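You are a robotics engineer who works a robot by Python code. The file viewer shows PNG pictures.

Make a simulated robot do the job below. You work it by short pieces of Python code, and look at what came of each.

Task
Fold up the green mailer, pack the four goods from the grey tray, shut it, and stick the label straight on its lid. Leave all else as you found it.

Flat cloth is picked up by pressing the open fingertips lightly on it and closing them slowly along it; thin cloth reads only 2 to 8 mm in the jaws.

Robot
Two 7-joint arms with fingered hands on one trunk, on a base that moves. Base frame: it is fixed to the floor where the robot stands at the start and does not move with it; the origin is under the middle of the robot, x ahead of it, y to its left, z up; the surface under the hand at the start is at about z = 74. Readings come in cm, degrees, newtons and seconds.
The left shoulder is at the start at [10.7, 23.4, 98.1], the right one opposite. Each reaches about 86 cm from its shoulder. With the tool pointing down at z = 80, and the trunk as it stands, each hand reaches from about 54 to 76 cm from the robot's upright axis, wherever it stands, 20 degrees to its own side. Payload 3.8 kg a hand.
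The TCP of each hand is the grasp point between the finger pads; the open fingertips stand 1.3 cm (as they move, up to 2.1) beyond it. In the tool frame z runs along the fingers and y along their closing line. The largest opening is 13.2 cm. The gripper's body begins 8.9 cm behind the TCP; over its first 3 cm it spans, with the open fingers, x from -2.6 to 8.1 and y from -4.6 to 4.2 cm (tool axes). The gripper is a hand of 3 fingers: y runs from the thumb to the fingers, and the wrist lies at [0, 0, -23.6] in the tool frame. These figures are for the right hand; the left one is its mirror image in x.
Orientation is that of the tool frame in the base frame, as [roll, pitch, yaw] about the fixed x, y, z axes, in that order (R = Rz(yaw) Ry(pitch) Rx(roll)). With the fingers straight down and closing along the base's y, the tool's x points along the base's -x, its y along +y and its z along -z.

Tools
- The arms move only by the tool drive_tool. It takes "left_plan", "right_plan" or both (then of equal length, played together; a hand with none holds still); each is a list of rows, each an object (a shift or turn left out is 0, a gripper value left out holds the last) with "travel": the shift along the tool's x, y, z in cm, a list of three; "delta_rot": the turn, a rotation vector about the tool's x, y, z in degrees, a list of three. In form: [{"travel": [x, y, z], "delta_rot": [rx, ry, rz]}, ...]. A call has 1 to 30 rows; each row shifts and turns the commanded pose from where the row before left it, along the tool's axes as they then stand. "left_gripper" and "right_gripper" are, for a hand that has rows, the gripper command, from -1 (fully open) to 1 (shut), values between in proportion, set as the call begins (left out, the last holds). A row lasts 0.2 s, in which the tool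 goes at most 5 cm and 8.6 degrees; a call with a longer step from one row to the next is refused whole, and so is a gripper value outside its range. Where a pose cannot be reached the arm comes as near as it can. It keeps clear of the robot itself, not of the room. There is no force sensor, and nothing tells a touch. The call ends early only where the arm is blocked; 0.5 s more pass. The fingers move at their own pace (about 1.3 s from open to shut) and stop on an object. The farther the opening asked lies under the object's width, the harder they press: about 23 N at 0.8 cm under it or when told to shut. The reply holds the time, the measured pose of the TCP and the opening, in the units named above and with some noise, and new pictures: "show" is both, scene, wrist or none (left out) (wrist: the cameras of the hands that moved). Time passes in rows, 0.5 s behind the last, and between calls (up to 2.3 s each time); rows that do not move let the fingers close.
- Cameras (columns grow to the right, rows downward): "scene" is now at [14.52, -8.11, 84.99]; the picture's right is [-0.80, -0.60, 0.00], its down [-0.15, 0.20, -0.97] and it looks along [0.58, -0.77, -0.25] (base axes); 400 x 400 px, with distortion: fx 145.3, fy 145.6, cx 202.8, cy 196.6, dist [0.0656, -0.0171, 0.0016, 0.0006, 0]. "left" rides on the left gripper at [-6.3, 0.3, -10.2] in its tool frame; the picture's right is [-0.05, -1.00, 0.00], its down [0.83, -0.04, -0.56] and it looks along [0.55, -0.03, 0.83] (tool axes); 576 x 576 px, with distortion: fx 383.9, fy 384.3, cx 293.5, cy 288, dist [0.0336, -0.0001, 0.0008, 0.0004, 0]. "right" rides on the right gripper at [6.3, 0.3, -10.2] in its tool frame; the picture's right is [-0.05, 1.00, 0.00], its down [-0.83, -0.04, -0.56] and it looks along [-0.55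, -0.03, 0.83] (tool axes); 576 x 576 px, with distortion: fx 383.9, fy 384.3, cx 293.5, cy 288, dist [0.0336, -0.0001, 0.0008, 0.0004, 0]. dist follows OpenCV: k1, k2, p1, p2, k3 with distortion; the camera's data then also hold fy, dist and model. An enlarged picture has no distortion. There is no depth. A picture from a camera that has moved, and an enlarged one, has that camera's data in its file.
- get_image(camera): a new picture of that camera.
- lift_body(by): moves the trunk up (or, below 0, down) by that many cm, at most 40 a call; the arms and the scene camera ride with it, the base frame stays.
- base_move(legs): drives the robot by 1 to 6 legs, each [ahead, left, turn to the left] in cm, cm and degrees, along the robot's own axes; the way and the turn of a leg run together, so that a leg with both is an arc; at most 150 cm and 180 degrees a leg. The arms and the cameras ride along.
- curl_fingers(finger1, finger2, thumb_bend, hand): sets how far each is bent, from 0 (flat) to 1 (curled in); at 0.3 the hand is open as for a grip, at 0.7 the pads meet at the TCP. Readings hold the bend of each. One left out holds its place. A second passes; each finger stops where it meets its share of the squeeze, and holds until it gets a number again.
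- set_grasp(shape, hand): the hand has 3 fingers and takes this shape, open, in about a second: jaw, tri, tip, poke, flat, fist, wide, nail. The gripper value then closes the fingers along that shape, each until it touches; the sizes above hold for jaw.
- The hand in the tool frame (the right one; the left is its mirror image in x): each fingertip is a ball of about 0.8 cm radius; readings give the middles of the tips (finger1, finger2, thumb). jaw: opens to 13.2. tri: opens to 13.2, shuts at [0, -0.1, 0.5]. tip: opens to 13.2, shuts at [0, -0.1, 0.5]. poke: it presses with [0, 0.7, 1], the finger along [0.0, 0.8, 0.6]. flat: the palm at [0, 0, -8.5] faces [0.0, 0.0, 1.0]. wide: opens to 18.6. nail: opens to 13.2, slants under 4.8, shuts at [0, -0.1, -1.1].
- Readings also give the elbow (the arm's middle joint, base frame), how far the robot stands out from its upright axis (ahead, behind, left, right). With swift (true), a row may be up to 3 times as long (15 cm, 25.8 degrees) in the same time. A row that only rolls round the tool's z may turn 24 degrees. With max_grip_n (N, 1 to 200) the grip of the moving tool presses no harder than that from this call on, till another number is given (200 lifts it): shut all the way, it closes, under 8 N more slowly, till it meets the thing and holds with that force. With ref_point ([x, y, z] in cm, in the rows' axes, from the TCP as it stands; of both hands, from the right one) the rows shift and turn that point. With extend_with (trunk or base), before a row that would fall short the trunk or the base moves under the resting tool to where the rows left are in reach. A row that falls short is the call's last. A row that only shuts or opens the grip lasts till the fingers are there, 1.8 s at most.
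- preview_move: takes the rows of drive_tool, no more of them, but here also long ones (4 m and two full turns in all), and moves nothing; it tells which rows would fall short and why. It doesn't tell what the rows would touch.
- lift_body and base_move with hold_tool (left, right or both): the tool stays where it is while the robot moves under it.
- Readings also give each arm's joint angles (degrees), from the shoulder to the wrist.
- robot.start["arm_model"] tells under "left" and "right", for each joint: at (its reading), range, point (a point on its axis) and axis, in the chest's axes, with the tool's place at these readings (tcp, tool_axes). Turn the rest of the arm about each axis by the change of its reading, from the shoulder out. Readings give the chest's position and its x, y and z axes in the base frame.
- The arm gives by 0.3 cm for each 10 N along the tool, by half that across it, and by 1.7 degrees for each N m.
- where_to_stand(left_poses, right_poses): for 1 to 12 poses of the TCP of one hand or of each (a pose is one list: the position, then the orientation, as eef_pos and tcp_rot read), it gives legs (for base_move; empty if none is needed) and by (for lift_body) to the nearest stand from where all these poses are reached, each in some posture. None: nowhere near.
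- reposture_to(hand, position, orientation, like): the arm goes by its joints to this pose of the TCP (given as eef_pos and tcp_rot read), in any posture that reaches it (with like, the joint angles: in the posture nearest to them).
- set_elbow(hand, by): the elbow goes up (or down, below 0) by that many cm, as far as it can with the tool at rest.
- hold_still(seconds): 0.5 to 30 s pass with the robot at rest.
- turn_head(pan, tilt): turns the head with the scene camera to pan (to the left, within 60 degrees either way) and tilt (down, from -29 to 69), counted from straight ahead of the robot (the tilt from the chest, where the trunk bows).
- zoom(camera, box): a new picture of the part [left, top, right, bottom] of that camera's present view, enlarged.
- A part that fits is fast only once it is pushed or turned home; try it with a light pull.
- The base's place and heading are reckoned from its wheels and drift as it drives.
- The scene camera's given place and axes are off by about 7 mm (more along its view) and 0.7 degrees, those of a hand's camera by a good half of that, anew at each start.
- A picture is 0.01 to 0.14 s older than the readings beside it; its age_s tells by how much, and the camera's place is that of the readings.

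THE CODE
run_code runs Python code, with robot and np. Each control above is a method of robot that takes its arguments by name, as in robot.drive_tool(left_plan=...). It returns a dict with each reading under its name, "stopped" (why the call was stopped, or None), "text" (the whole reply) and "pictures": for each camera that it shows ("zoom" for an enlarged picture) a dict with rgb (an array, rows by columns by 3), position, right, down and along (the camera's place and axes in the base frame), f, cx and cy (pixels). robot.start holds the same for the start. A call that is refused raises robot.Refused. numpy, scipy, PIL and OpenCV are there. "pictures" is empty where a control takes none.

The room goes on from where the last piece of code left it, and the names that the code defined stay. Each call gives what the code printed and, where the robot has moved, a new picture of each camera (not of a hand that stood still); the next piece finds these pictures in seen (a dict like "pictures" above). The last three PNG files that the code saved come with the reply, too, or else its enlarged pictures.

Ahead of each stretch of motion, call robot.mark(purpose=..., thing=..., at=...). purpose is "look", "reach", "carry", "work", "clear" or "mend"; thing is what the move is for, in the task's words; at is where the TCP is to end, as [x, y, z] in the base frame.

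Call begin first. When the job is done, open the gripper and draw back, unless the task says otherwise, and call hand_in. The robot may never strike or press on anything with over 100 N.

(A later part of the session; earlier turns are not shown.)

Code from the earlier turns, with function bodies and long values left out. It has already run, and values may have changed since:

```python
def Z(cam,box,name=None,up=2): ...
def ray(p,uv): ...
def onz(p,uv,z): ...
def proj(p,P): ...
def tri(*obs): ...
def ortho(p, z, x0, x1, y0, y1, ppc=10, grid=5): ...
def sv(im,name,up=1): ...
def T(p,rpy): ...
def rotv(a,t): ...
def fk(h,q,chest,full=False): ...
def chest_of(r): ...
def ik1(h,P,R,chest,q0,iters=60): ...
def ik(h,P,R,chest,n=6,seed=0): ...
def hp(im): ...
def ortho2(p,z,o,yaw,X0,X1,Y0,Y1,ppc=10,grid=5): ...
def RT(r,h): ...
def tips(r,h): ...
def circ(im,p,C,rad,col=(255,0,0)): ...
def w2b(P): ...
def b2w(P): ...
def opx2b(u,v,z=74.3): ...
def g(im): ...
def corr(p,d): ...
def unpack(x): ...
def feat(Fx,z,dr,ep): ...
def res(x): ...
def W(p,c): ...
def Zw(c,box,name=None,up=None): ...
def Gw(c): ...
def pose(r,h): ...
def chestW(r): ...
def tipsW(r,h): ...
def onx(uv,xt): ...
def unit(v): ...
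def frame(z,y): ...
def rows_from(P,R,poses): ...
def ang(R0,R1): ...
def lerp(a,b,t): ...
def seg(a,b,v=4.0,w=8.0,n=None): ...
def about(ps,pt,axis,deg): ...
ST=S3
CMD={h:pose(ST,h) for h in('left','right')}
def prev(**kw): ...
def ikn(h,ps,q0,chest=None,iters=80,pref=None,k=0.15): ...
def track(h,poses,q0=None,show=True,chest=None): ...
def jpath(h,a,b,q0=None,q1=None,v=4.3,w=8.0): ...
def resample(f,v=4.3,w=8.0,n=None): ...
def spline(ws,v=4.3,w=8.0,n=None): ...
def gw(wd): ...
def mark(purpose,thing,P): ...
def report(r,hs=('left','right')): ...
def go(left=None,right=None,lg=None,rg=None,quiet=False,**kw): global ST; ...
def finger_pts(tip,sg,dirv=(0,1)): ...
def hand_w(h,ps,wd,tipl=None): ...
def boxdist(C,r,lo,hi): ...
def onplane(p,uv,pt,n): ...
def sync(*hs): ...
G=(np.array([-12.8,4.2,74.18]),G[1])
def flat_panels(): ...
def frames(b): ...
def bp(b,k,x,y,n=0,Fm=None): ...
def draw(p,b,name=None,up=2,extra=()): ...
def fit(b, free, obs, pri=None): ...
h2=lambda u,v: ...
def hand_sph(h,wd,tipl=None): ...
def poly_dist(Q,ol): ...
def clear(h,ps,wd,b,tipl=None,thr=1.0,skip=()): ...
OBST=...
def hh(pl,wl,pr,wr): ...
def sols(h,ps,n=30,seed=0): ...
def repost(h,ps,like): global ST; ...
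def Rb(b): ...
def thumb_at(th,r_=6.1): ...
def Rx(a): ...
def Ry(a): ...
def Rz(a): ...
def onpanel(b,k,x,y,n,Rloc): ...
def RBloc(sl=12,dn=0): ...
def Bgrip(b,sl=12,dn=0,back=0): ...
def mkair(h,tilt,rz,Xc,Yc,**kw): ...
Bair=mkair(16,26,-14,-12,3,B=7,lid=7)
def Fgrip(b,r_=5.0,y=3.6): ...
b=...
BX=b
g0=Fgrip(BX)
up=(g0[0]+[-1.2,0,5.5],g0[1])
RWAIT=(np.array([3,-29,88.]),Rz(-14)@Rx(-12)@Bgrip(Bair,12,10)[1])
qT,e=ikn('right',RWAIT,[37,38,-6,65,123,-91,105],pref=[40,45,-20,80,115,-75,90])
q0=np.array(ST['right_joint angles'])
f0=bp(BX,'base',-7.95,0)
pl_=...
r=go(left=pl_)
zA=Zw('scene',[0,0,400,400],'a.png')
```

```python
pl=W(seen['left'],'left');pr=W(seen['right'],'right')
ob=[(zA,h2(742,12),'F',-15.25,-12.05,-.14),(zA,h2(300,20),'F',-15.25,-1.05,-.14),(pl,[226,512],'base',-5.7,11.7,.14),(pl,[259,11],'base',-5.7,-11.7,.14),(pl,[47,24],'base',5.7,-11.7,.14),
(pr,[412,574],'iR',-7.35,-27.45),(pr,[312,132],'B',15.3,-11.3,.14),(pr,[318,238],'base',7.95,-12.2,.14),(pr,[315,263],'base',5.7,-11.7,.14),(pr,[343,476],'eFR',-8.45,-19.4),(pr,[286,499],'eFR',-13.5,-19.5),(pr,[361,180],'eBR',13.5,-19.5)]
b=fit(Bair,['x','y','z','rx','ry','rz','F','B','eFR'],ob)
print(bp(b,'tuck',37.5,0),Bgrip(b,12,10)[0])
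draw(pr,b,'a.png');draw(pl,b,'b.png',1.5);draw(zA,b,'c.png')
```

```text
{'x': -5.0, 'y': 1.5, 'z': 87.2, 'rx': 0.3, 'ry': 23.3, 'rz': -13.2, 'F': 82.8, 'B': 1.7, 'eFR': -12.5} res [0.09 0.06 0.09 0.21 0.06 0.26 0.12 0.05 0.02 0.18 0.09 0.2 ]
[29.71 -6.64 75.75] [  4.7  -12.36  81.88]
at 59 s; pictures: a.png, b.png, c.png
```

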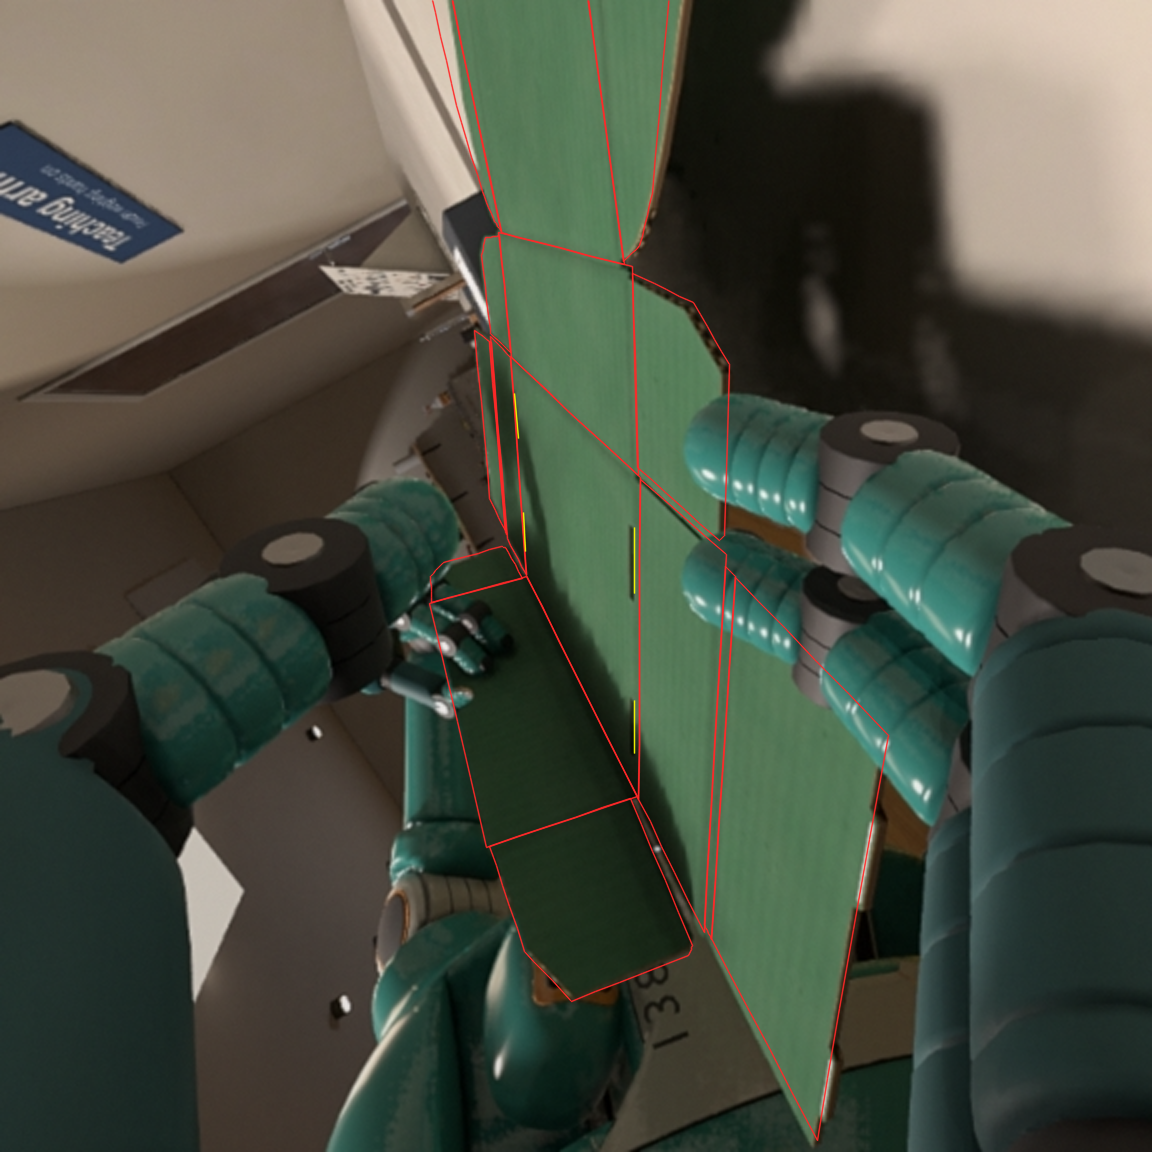

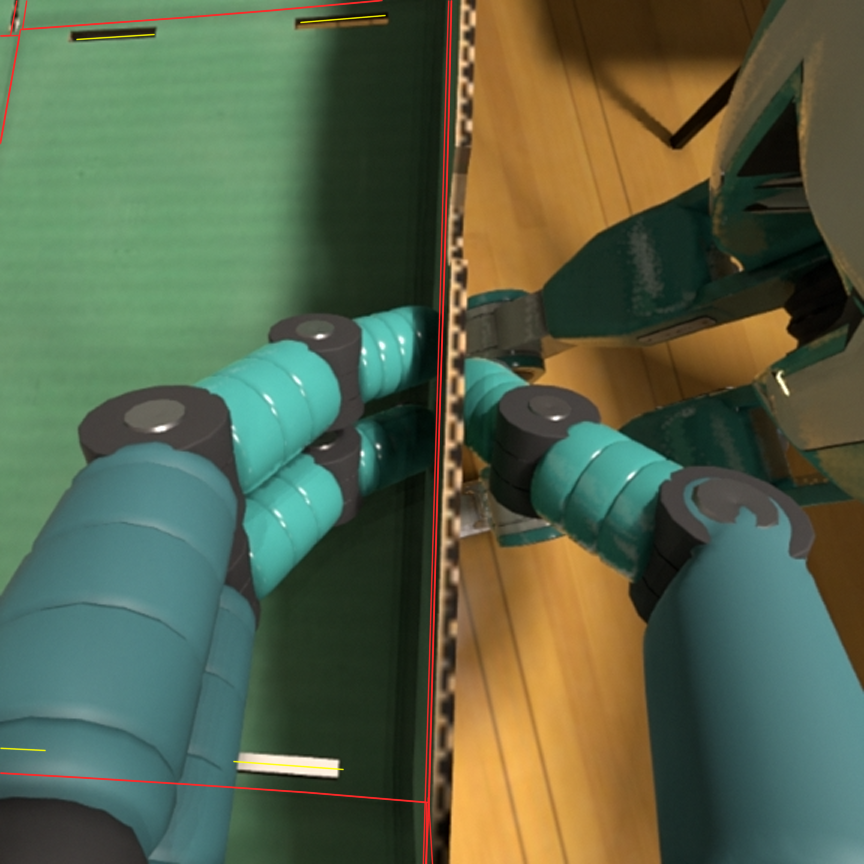

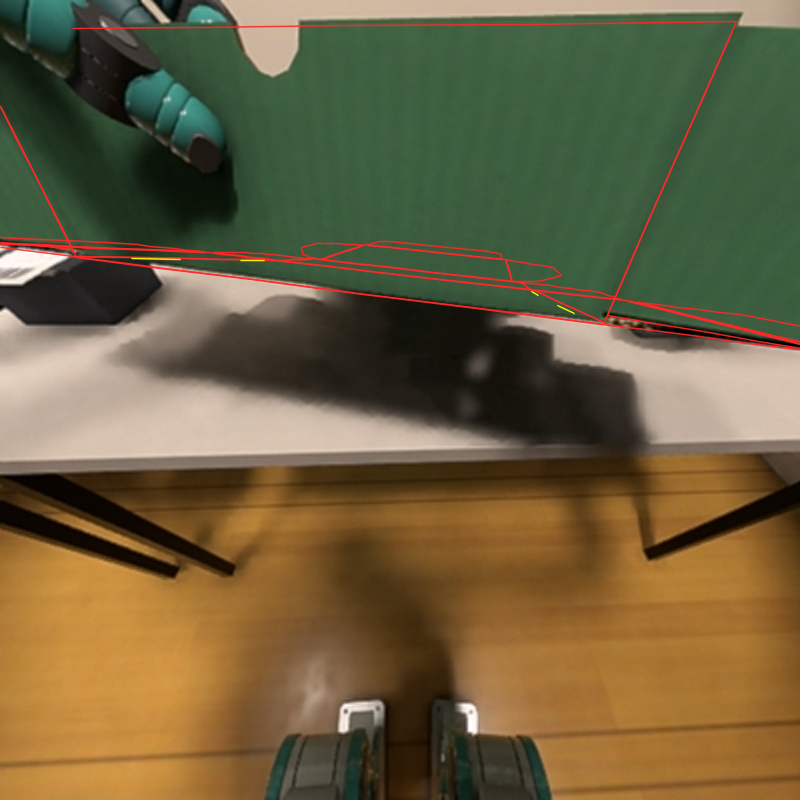

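```python
BX=dict(b,lid=4,eFL=-10)
sync('right')
gB=Bgrip(BX,12,3);pre=(gB[0]+frames(BX)['B'][0]@np.array([0.8,-10,0]),gB[1])
pr_=spline([CMD['right'],pre],v=3)+seg(pre,gB,v=2.6)
for p_ in pr_: print(p_[0],clear('right',p_,3.4,BX,thr=1.3))
rr=prev(right=pr_)
if not any('short' in k for k in rr):
    mark('reach','green mailer back wall',gB[0])
    r=go(right=pr_)
    draw(W(seen['right'],'right') if False else Gw('right'),BX,'a.png',1.5)
```

```text
[  3.07 -27.28  86.36] {}
[  3.09 -25.61  84.76] {}
[  3.1  -23.94  83.15] {}
[  3.12 -22.26  81.54] {'tray': (-0.4, 'cam')}
[  3.51 -19.79  81.63] {'tray': (-0.3, 'cam')}
[  3.91 -17.31  81.71] {'tray': (-0.2, 'cam')}
[  4.3  -14.84  81.79] {'tray': (-0.0, 'cam')}
[  4.7  -12.36  81.88] {'eBR': (1.0, 'palm+'), 'tray': (0.2, 'wrist')}
every row is in reach
right fingertips at the last pose, as now bent (base frame): [[42.8, -56.7, 79.2], [40.6, -56.1, 79.9], [43.5, -57.1, 84.3]]
right tcp [  4.67 -12.53  82.16] err [-0.02 -0.17  0.28] aerr [-0.  -0.  -0.1] w 3.38 q [ 36  31 -11  70 125 -80 105]
t 61.4 stopped None chest [-41.29  -1.18 113.77]
at 61 s; pictures: scene, right, a.png
```

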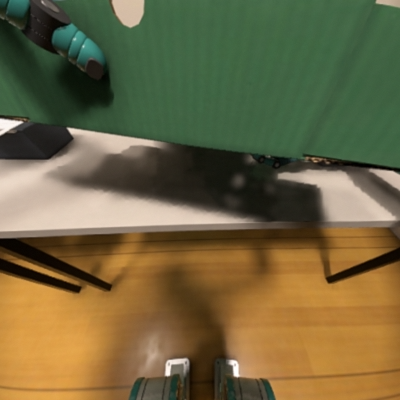

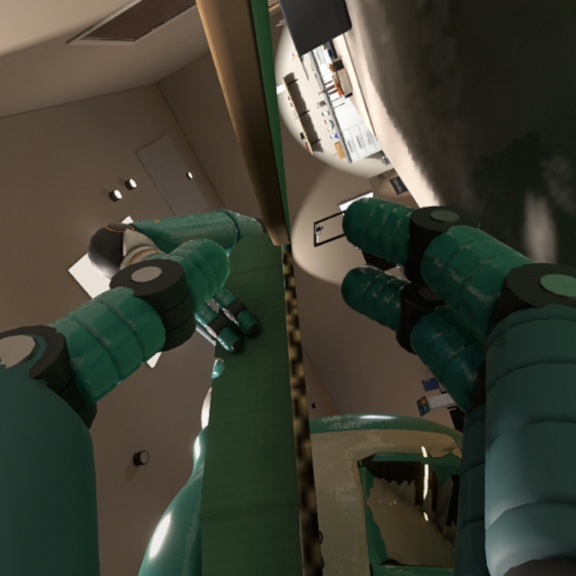

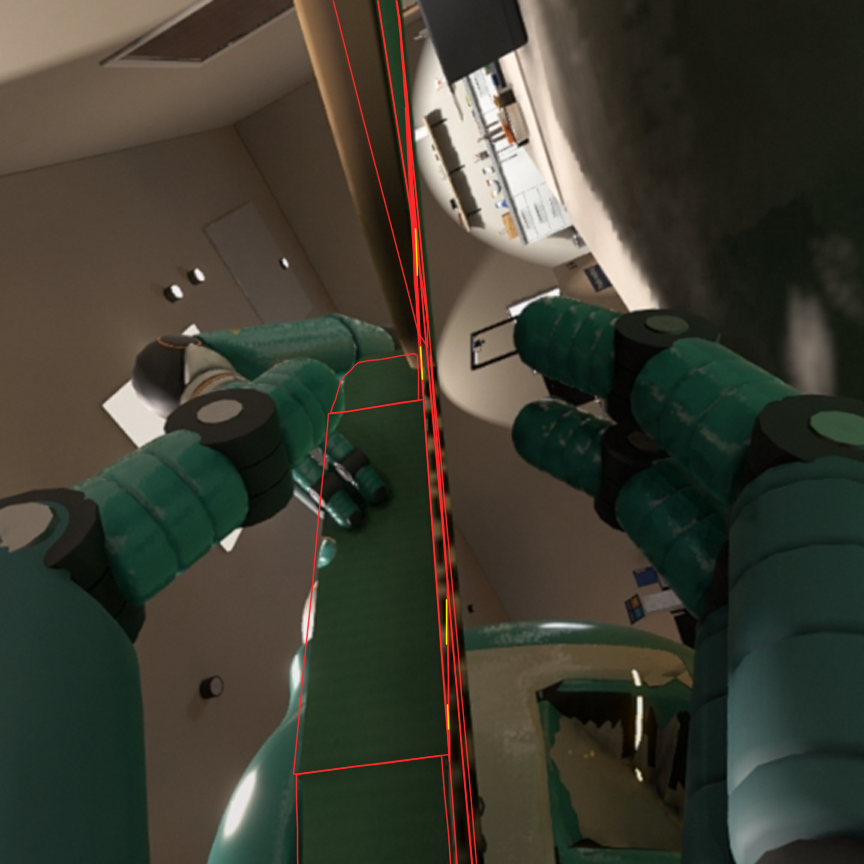

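```python
r=go(right=[CMD['right']],rg=1.0);print(r['right_fingertips'])
sync()
Bs=dict(BX);f0=bp(Bs,'base',-7.95,0)
def rel(b,k,ps):
    R,t=frames(b)[k];return R.T@(ps[0]-t),R.T@ps[1]
def app(b,k,rl):
    R,t=frames(b)[k];return R@rl[0]+t,R@rl[1]
relL=rel(Bs,'F',CMD['left']);relR=rel(Bs,'B',CMD['right']);print(relL[0],relR[0])
def state(t):
    tb=min(1,t*1.1);tl=max(0,(t-0.12)/0.88)
    b=mkair((f0[2]-74.15)*(1-tl),Bs['ry']*(1-tl),Bs['rz']+(-10-Bs['rz'])*tl,f0[0]*(1-tl)-8.8*tl,f0[1]*(1-tl)+3*tl,B=2+76*tb,F=Bs['F']+(79-Bs['F'])*tl)
    return b
def lagged(b,lag):
    P,R=app(b,'B',relR);return P,rotv(Rb(b)@[0,-1,0],np.radians(lag))@R
N=15;sts=[state((i+1)/N) for i in range(N)]
pl_=[app(b,'F',relL) for b in sts];pr_=[lagged(b,min(10,b['B']*0.2)) for b in sts]
for b,a,c in zip(sts,pl_,pr_): print(round(b['B']),a[0],c[0],clear('right',c,0.1,b,thr=1.5,skip=('B','lid','fR','eBR')),clear('left',a,0.1,b,thr=2,skip=('F',)))
print(max(ang(a[1],c[1]) for a,c in zip([CMD['right']]+pr_,pr_)))
rr=prev(left=pl_,right=pr_)
```

```text
right tcp [  4.66 -12.54  82.15] err [-0.03 -0.17  0.27] aerr [-0.  -0.  -0.1] w 0.0 q [ 36  31 -11  70 125 -80 105]
t 63.4 stopped None chest [-41.3   -1.19 113.77]
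[[1.27, 0.6, 0.55], [-1.19, 0.69, 0.52], [-0.05, -0.79, 0.43]]
[-12.64   3.2    0.18] [ 13.56 -11.48   0.26]
8 [-9.93  5.96 94.76] [  4.84 -12.58  82.75] {} {}
13 [-9.91  5.97 94.52] [  5.04 -12.6   83.16] {} {}
19 [-9.83  6.   93.35] [  5.57 -12.59  83.11] {} {}
24 [-9.75  6.03 92.17] [  6.01 -12.55  83.06] {} {}
30 [-9.67  6.06 90.98] [  6.34 -12.5   83.01] {} {}
35 [-9.6   6.09 89.79] [  6.57 -12.42  82.94] {} {}
41 [-9.53  6.12 88.59] [  6.7  -12.32  82.83] {} {}
47 [-9.45  6.14 87.39] [  6.74 -12.2   82.68] {} {}
52 [-9.38  6.16 86.18] [  6.69 -12.07  82.49] {} {}
58 [-9.31  6.19 84.96] [  6.56 -11.92  82.23] {} {}
63 [-9.24  6.21 83.74] [  6.36 -11.77  81.9 ] {} {}
69 [-9.17  6.23 82.51] [  6.1  -11.6   81.49] {} {}
74 [-9.1   6.25 81.28] [  5.78 -11.43  81.  ] {} {}
78 [-9.03  6.26 80.04] [  5.62 -11.3   80.39] {} {}
78 [-8.95  6.28 78.79] [  5.76 -11.22  79.69] {} {}
8.45429717892869
every row is in reach
left fingertips at the last pose, as now bent (base frame): [[34.0, -36.8, 79.6], [35.1, -35.4, 78.0], [33.4, -35.4, 78.6]]
right fingertips at the last pose, as now bent (base frame): [[44.8, -55.8, 80.5], [44.6, -56.3, 78.1], [43.3, -55.5, 79.4]]
at 63 s; pictures: scene, right
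```

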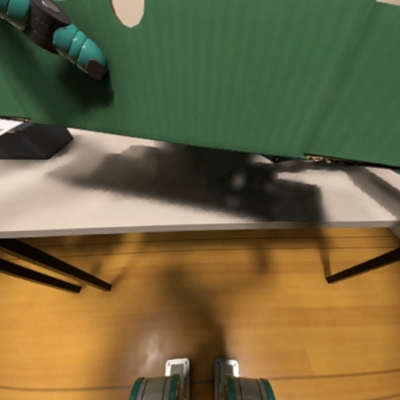

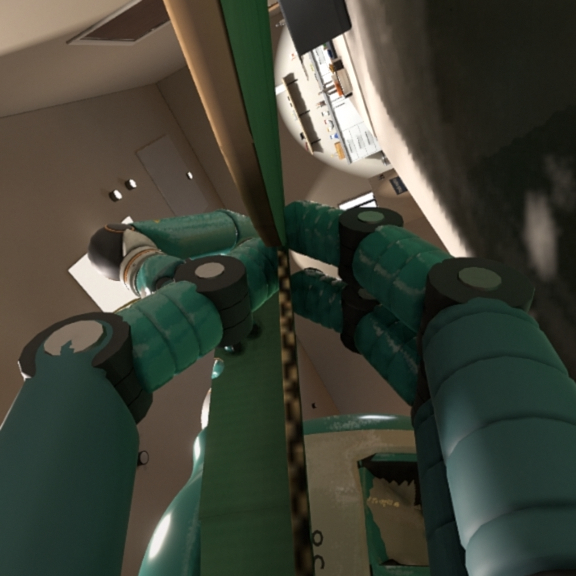

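```python
mark('work','green mailer back wall',pr_[-1][0])
r=go(left=pl_[:9],right=pr_[:9]);print(r['left_fingertips'],r['right_fingertips'])
zA=Zw('scene',[0,0,400,400],'a.png');draw(zA,sts[8],'a.png');draw(Gw('right'),sts[8],'b.png',1.5)
```

```text
left tcp [-9.45  6.39 86.29] err [-0.07  0.22  0.11] aerr [ 0.5  0.1 -0.1] w 0.02 q [ 44  60 -33 126  95 -67  46]
right tcp [  6.68 -12.19  82.21] err [-0.01 -0.12 -0.28] aerr [ 0.1  0.1 -0.5] w 0.0 q [ 35  30  -7  81 108 -74  48]
t 65.7 stopped None chest [-41.3   -1.19 113.78]
[[-1.14, 0.72, 0.61], [1.26, 0.58, 0.45], [-0.02, -0.8, 0.26]] [[1.19, 1.17, 0.73], [-1.15, 0.34, 0.4], [0.08, -0.68, 0.33]]
at 66 s; pictures: scene, right, left, a.png, b.png
```

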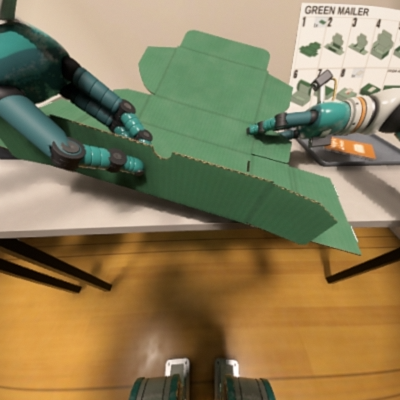

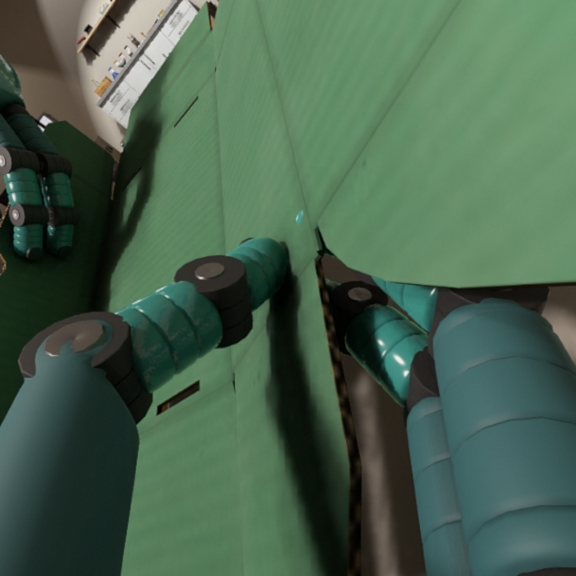

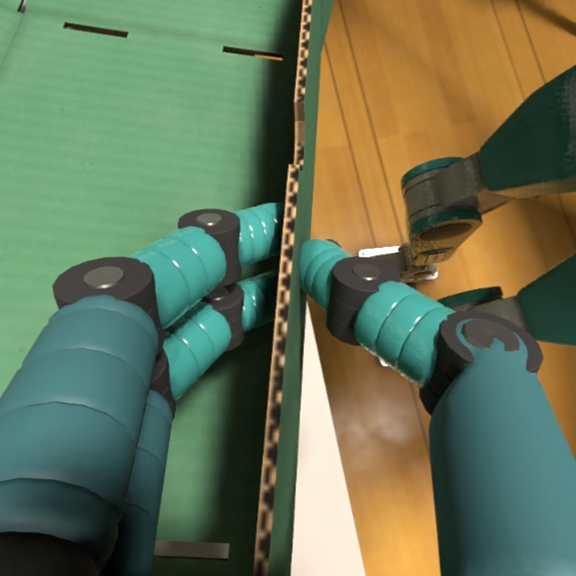

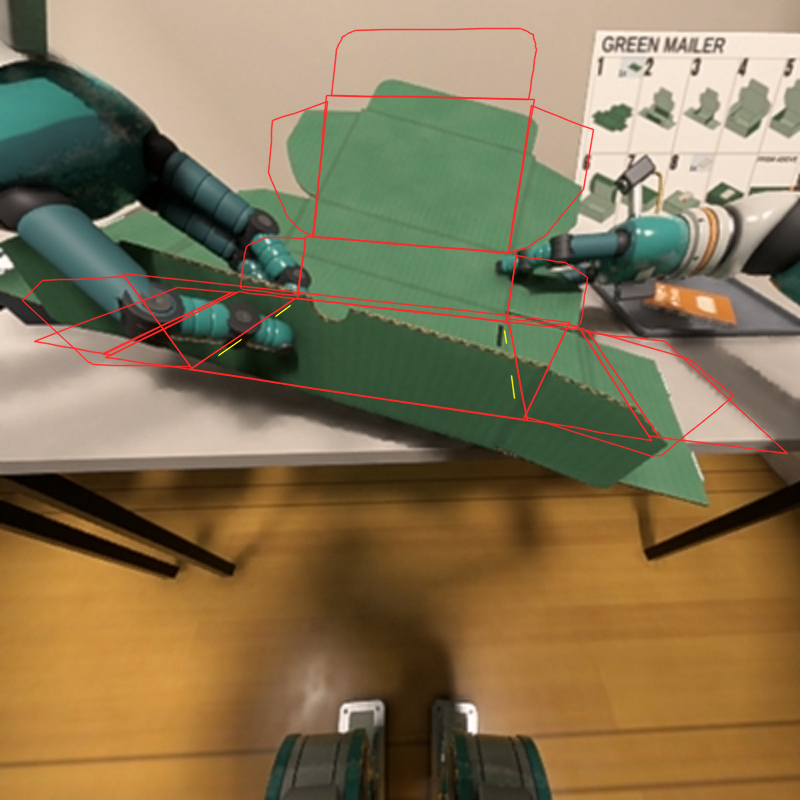

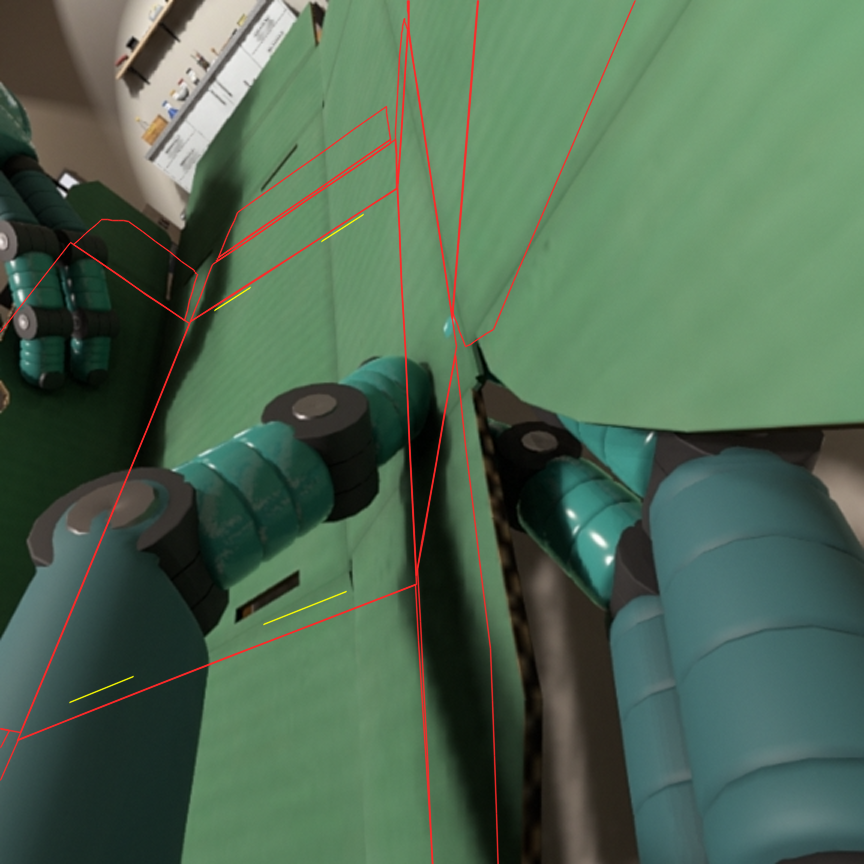

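```python
pl=W(seen['left'],'left');pr=W(seen['right'],'right')
ob=[(zA,h2(706,503),'iR',-7.35,-27.45),(zA,h2(655,364),'iR',7.35,-27.45),(zA,h2(667,443),'eFR',-13.5,-19.5),(zA,h2(600,486),'eFR',-8.45,-19.4),(zA,h2(121,241),'F',-15.25,12.05),
(pl,[229,551],'base',-5.7,11.7,.14),(pl,[281,57],'base',-5.7,-11.7,.14),(pl,[64,26],'base',5.7,-11.7,.14),(pr,[199,385],'base',5.7,-11.7,.14),(pr,[197,97],'base',5.7,11.7,.14),(pr,[320,228],'B',15.3,-11.3,.14),(zA,h2(303,112),'fL',27.95,17.6),(zA,h2(366,110),'lid',30.75,11.3),(zA,h2(534,154),'lid',30.75,-11.3),(zA,h2(581,189),'fR',27.95,-17.6),(zA,h2(244,191),'eBL',13.5,19.5)]
b=fit(sts[8],['x','y','z','rx','ry','rz','F','B','lid','eFR','oR'],ob)
print(bp(b,'iR',7.35,-27.45),bp(b,'iR',-7.35,-27.45),rel(b,'B',pose(ST,'right')),rel(b,'F',pose(ST,'left')))
draw(pr,b,'b.png',1.5);draw(zA,b,'a.png')
```

```text
{'x': -2.9, 'y': 2.3, 'z': 81.4, 'rx': 9.8, 'ry': -3.2, 'rz': -14.7, 'F': 100.6, 'B': 21.0, 'lid': 0.5, 'eFR': -5.2, 'oR': 0.2} res [0.37 0.19 0.09 0.2  0.12 0.25 0.2  0.1  0.1  0.18 0.06 0.36 0.53 0.48 0.17 0.52]
[ -2.42 -25.85  77.19] [-16.61 -22.13  76.37] (array([ 13.37, -11.35,   0.13]), array([[ 0.85,  0.46, -0.26],
       [ 0.35, -0.13,  0.93],
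       [ 0.4 , -0.88, -0.27]])) (array([-12.85,   3.21,  -0.05]), array([[ 0.81, -0.13,  0.57],
       [ 0.58,  0.03, -0.82],
       [ 0.08,  0.99,  0.1 ]]))
at 66 s; pictures: b.png, a.png
```

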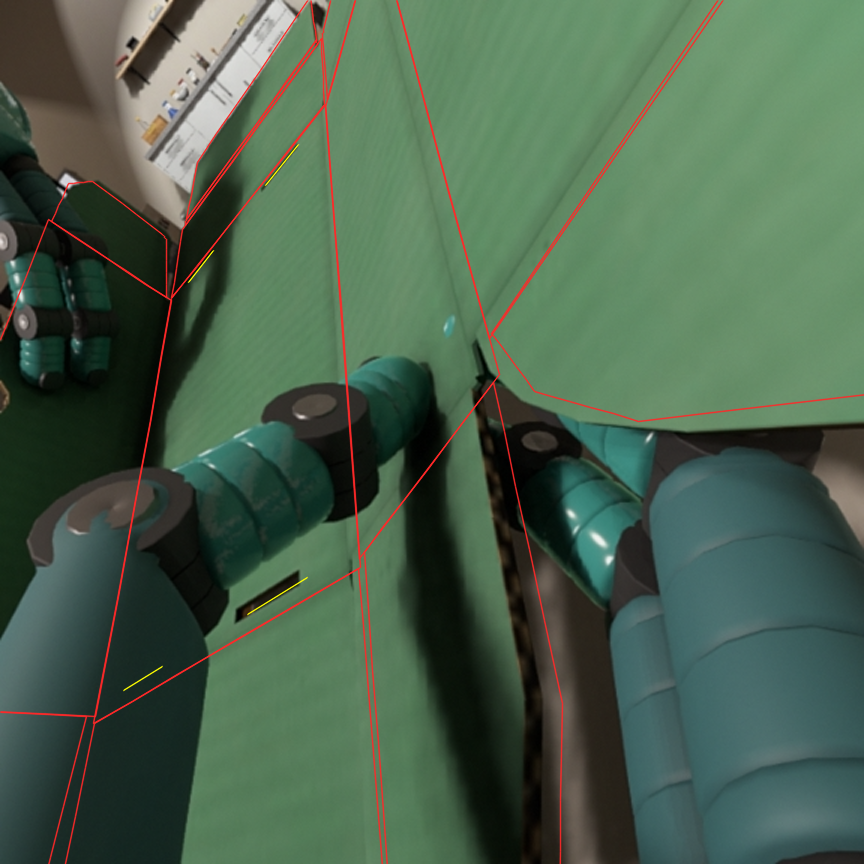

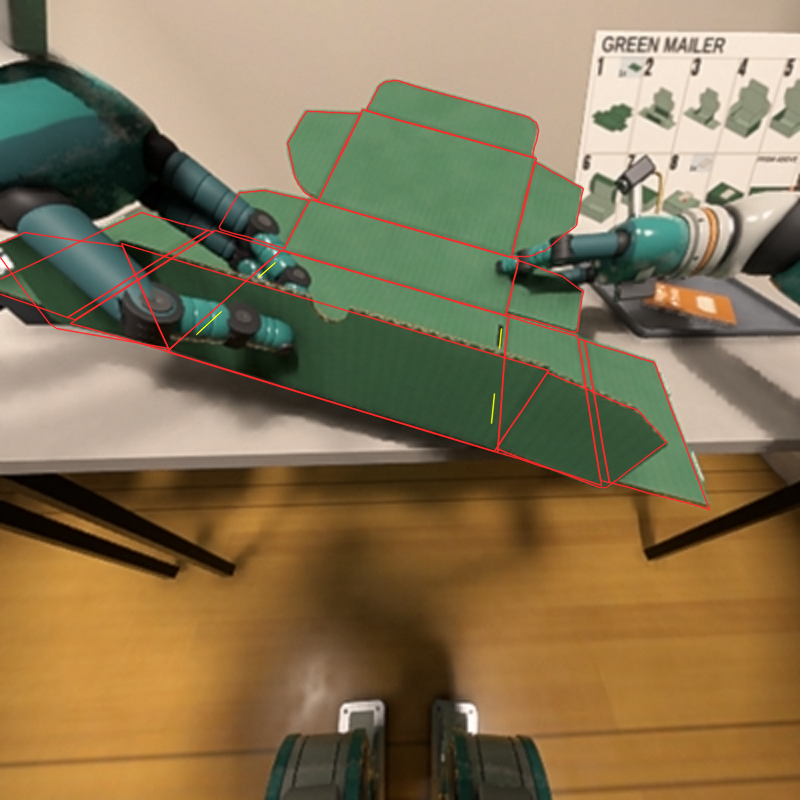

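```python
sync();Bs=dict(b)
relL=rel(Bs,'F',CMD['left']);relR=rel(Bs,'B',CMD['right'])
relL=(np.array([relL[0][0],relL[0][1],0.]),relL[1]);relR=(np.array([relR[0][0],relR[0][1],0.]),relR[1])
BX=dict(Bs,eFR=-9,lid=0,oR=0)
def bstate(B_,tilt=0,F_=58,dz=0): return mkair(dz,-tilt,-12,-6.3,3,B=B_,F=F_+tilt)
def Lp(b,press=0):
    P,R=app(b,'F',(relL[0],G[1]));return P+[0,0,-press],R
def Rp(b,lag):
    P,R=app(b,'B',(relR[0],Ry(-lag)@RBloc(13,0)));return P,R
b1=bstate(21,7.5)
tL,tR=Lp(b1,0.12),Rp(b1,25)
print(tL[0],tR[0],ang(tR[1],CMD['right'][1]),ang(tL[1],CMD['left'][1]),np.linalg.norm(tL[0]-tR[0]),np.linalg.norm(CMD['left'][0]-CMD['right'][0]))
pl_=seg(CMD['left'],tL,n=8);pr_=seg(CMD['right'],tR,n=8)
print([round(float(np.linalg.norm(a[0]-c[0])),1) for a,c in zip(pl_,pr_)])
print(clear('right',tR,0.1,b1,thr=2,skip=('B','lid','fR','eBR')),clear('left',tL,0.1,b1,thr=2,skip=('F',)))
OBST[1]=('tray',[5.3,-52,74],[34,-28.8,75.5]);OBST.append(('goods',[17,-47,74],[33,-31,76.5]))
for B_,lag in((35,24),(50,22),(70,19),(90,15),(115,7),(128,0),(139,-6)):
    bb=bstate(B_,max(0,7.5*(50-B_)/29));print(B_,Rp(bb,lag)[0],clear('right',Rp(bb,lag),0.1,bb,thr=1.5,skip=('B','lid','fR','eBR')),clear('left',tL,0.1,bb,thr=3,skip=('F',)),bp(bb,'tuck',37.5,0))
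rr=prev(left=pl_,right=pr_)
```

```text
[-8.17  6.68 78.18] [ 11.41 -12.37  78.81] 3.7144789601503874 31.78837829662078 27.330999832439414 24.942335496099798
[25.2, 25.4, 25.7, 26.0, 26.3, 26.6, 27.0, 27.3]
{'table': (1.3, 'f2prox'), 'tray': (1.2, 'plug')} {}
35 [ 10.98 -12.28  78.63] {} {'base': (2.7, 'f1dist+'), 'eFL': (2.8, 'plug+'), 'table': (2.7, 'thdist')} [31.72 -5.08 93.77]
50 [ 10.3  -12.14  78.3 ] {} {'base': (2.7, 'f1dist+'), 'eFL': (2.8, 'plug+'), 'table': (2.7, 'thdist')} [27.83 -4.25 96.79]
70 [  8.7  -11.8   79.24] {} {'base': (2.7, 'f1dist+'), 'eFL': (2.8, 'plug+'), 'table': (2.7, 'thdist')} [ 19.14  -2.41 101.92]
90 [  6.89 -11.41  79.57] {} {'base': (2.7, 'f1dist+'), 'eFL': (2.8, 'plug+'), 'table': (2.7, 'thdist')} [  9.25  -0.31 103.7 ]
115 [  4.65 -10.94  79.06] {} {'base': (2.7, 'f1dist+'), 'eFL': (2.8, 'plug+'), 'table': (2.7, 'thdist')} [ -2.96   2.29 100.93]
128 [  3.63 -10.72  78.42] {'oR': (1.4, 'thprox+')} {'base': (2.7, 'f1dist+'), 'eFL': (2.8, 'plug+'), 'table': (2.7, 'thdist')} [-8.54  3.48 97.44]
139 [  2.89 -10.56  77.7 ] {'base': (1.2, 'thmid+'), 'oR': (0.3, 'thprox+'), 'iR': (1.2, 'palm+'), 'table': (0.6, 'thprox')} {'base': (2.7, 'f1dist+'), 'lid': (2.1, 'palm+'), 'tuck': (1.9, 'palm+'), 'eFL': (2.8, 'plug+'), 'fL': (2.2, 'palm+'), 'table': (2.7, 'thdist')} [-12.56   4.33  93.54]
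every row is in reach
left fingertips at the last pose, as now bent (base frame): [[34.7, -36.9, 79.0], [36.2, -35.6, 77.6], [34.3, -35.5, 77.7]]
right fingertips at the last pose, as now bent (base frame): [[50.9, -58.4, 79.0], [48.8, -58.3, 77.6], [48.7, -58.1, 79.2]]
at 66 s; pictures: scene
```

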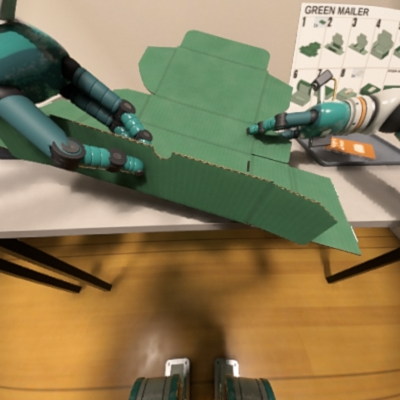

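```python
mark('work','green mailer back wall',tR[0])
r=go(left=pl_,right=pr_);print(r['left_fingertips'],r['right_fingertips'])
zA=Zw('scene',[30,20,370,300]);draw(zA,b1,'a.png');draw(Gw('right'),b1,'b.png',1.5)
```

```text
left tcp [-8.09  6.51 78.53] err [ 0.08 -0.17  0.35] aerr [-0.7  0.  -0. ] w 0.02 q [ 23  58 -34 128  69 -40  20]
right tcp [ 11.37 -12.2   78.77] err [-0.04  0.18 -0.04] aerr [-0.3  0.1  0.6] w 0.0 q [ 48  27  -8  56 109 -81  32]
t 67.9 stopped None chest [-41.32  -1.2  113.78]
[[-1.16, 0.73, 0.49], [1.18, 0.68, 0.51], [-0.02, -0.8, 0.26]] [[1.23, 1.16, 0.72], [-1.19, 0.33, 0.47], [0.0, -0.78, 0.43]]
at 68 s; pictures: scene, right, left, a.png, b.png
```

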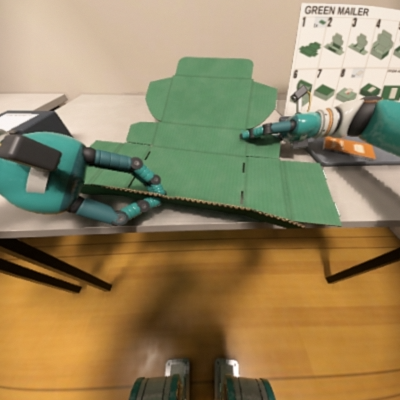

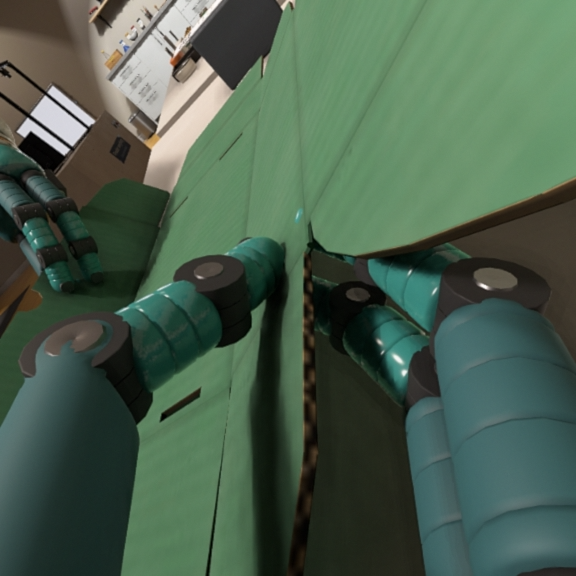

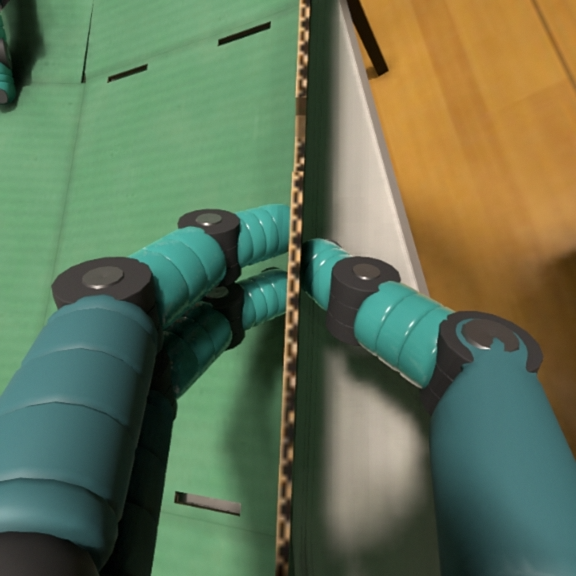

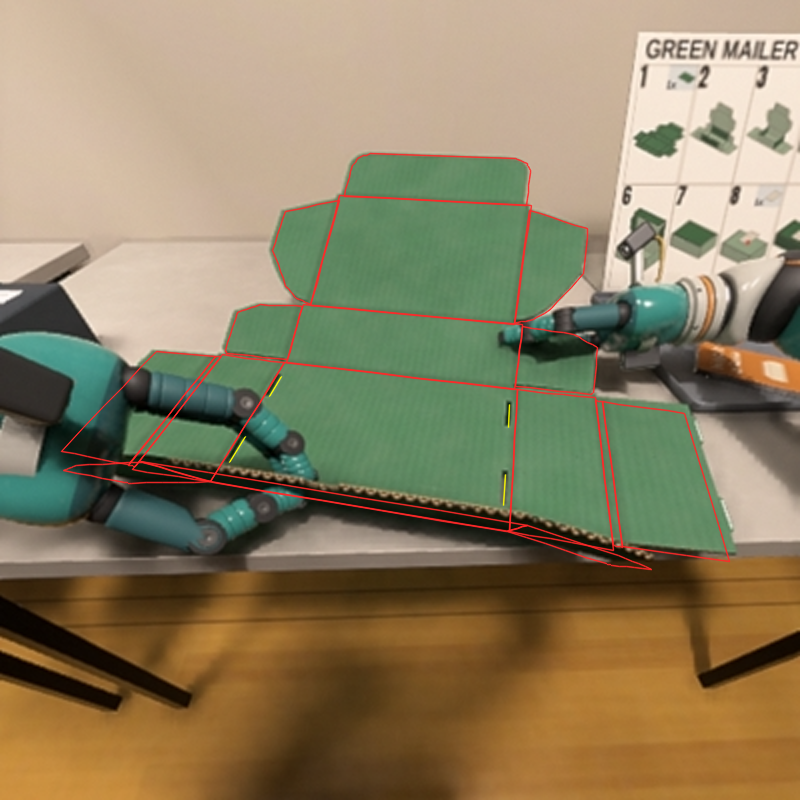

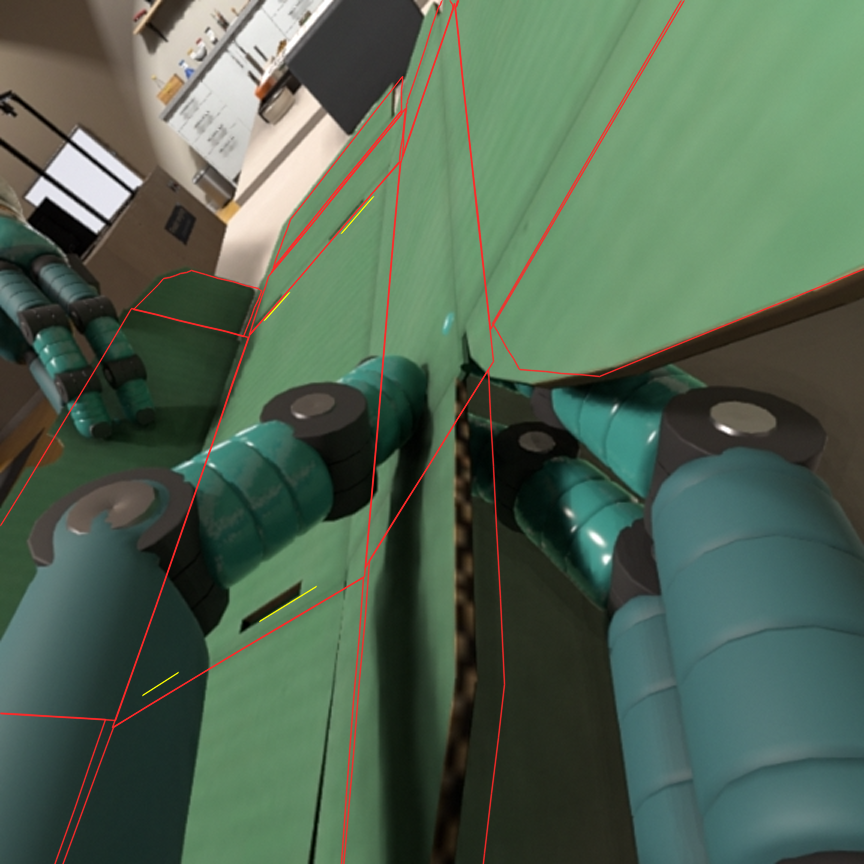

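```python
def arc(B_):
    lag=np.interp(B_,[21,35,50,70,90,115,128,139],[25,24,22,19,15,7,0,-6])
    bb=bstate(B_,max(0,7.5*(50-B_)/29));return Rp(bb,lag),bb
mark('work','green mailer back wall',arc(139)[0][0])
r=go(right=[arc(a)[0] for a in(29,37,45,53,61,69,77,85,92)]);report(r,['left']);print(r['left_fingertips'],r['right_fingertips'])
zA=Zw('scene',[30,0,370,280]);draw(zA,arc(92)[1],'a.png');draw(Gw('right'),arc(92)[1],'b.png',1.5)
```

```text
right tcp [  6.7  -11.15  79.7 ] err [-0.01  0.22  0.14] aerr [-0.2 -0.8  0.3] w 0.0 q [ 29  25  -3  87  98 -67  -6]
t 70.1 stopped None chest [-41.32  -1.2  113.77]
left tcp [-8.07  6.52 78.51] err [ 0.1  -0.16  0.33] aerr [-0.6  0.1  0. ] w 0.02 q [ 23  58 -34 128  69 -40  21]
t 70.1 stopped None chest [-41.32  -1.2  113.77]
[[-1.16, 0.73, 0.49], [1.18, 0.68, 0.51], [-0.02, -0.8, 0.26]] [[1.22, 1.0, 0.54], [-1.26, 0.43, 0.4], [0.05, -0.69, 0.39]]
at 70 s; pictures: scene, right, a.png, b.png
```

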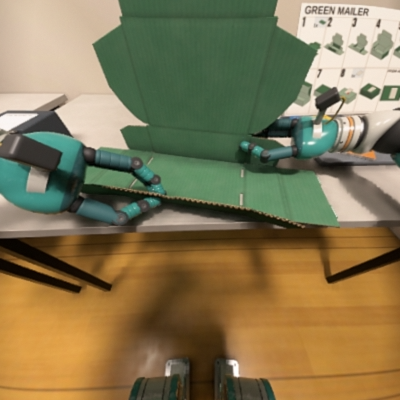

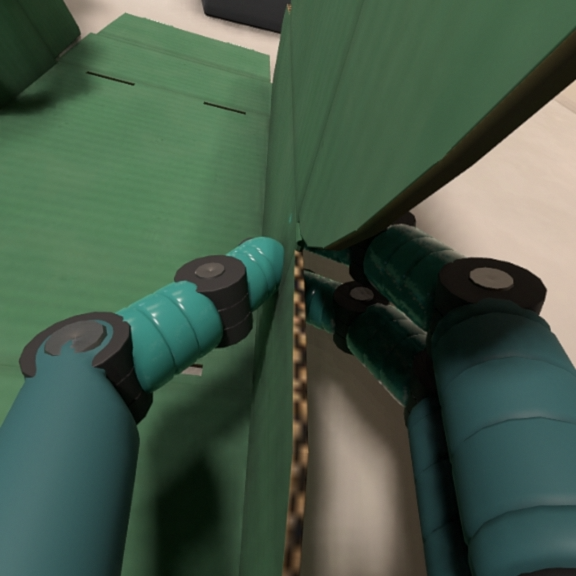

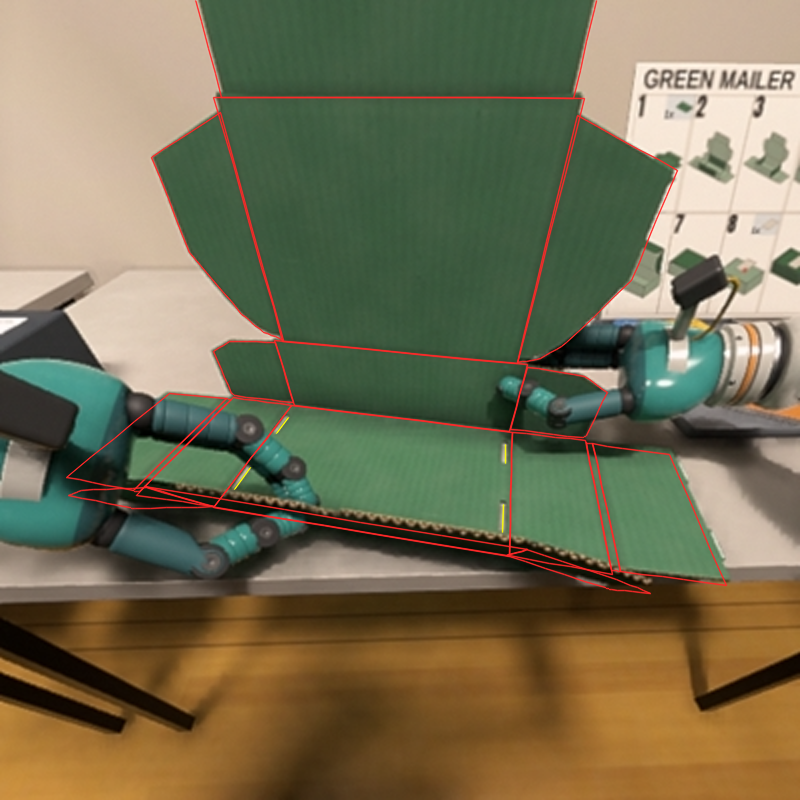

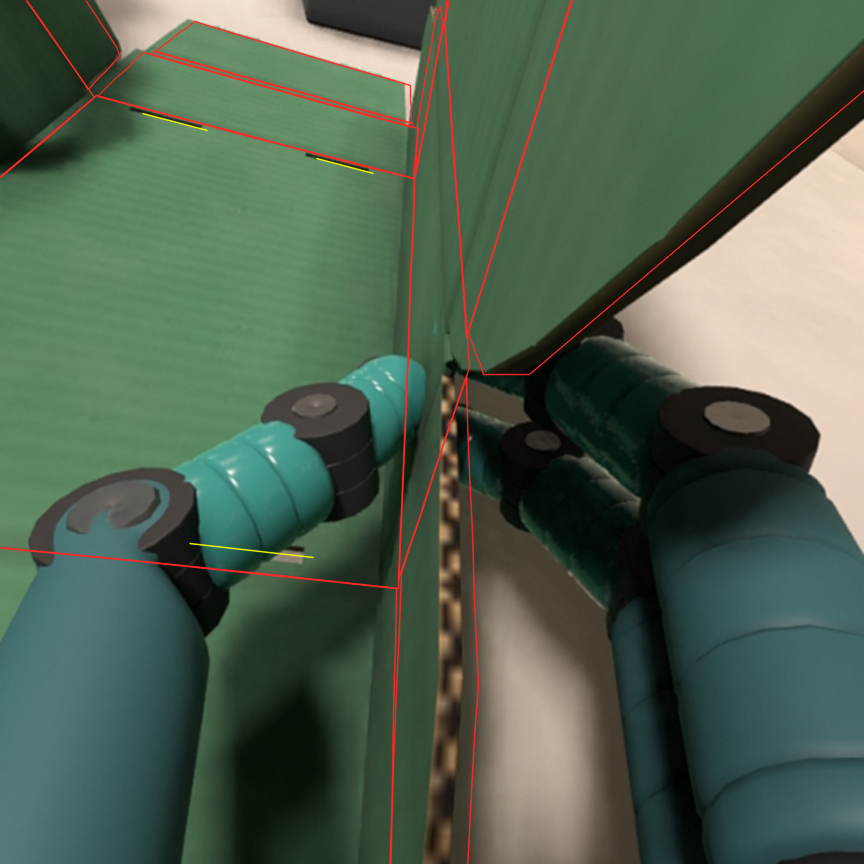

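```python
r=go(right=[arc(a)[0] for a in(101,110,119,127,134,139)]);report(r,['left']);print(r['left_fingertips'],r['right_fingertips'])
zA=Zw('scene',[0,0,400,400]);draw(zA,arc(139)[1],'a.png');draw(Gw('right'),arc(139)[1],'b.png',1.5)
```

```text
right tcp [  2.93 -10.38  77.98] err [0.04 0.18 0.28] aerr [ 0.  -1.   0.8] w 0.0 q [ 20  20  -2  94  97 -62 -36]
t 71.8 stopped None chest [-41.34  -1.18 113.78]
left tcp [-8.09  6.53 78.51] err [ 0.09 -0.14  0.33] aerr [-0.4  0.  -0. ] w 0.02 q [ 23  58 -34 128  69 -40  21]
t 71.8 stopped None chest [-41.34  -1.18 113.78]
[[-1.16, 0.73, 0.49], [1.18, 0.68, 0.51], [-0.02, -0.8, 0.26]] [[1.16, 0.74, 0.53], [-1.15, 0.74, 0.47], [0.06, -0.6, 0.34]]
at 72 s; pictures: scene, right, a.png, b.png
```

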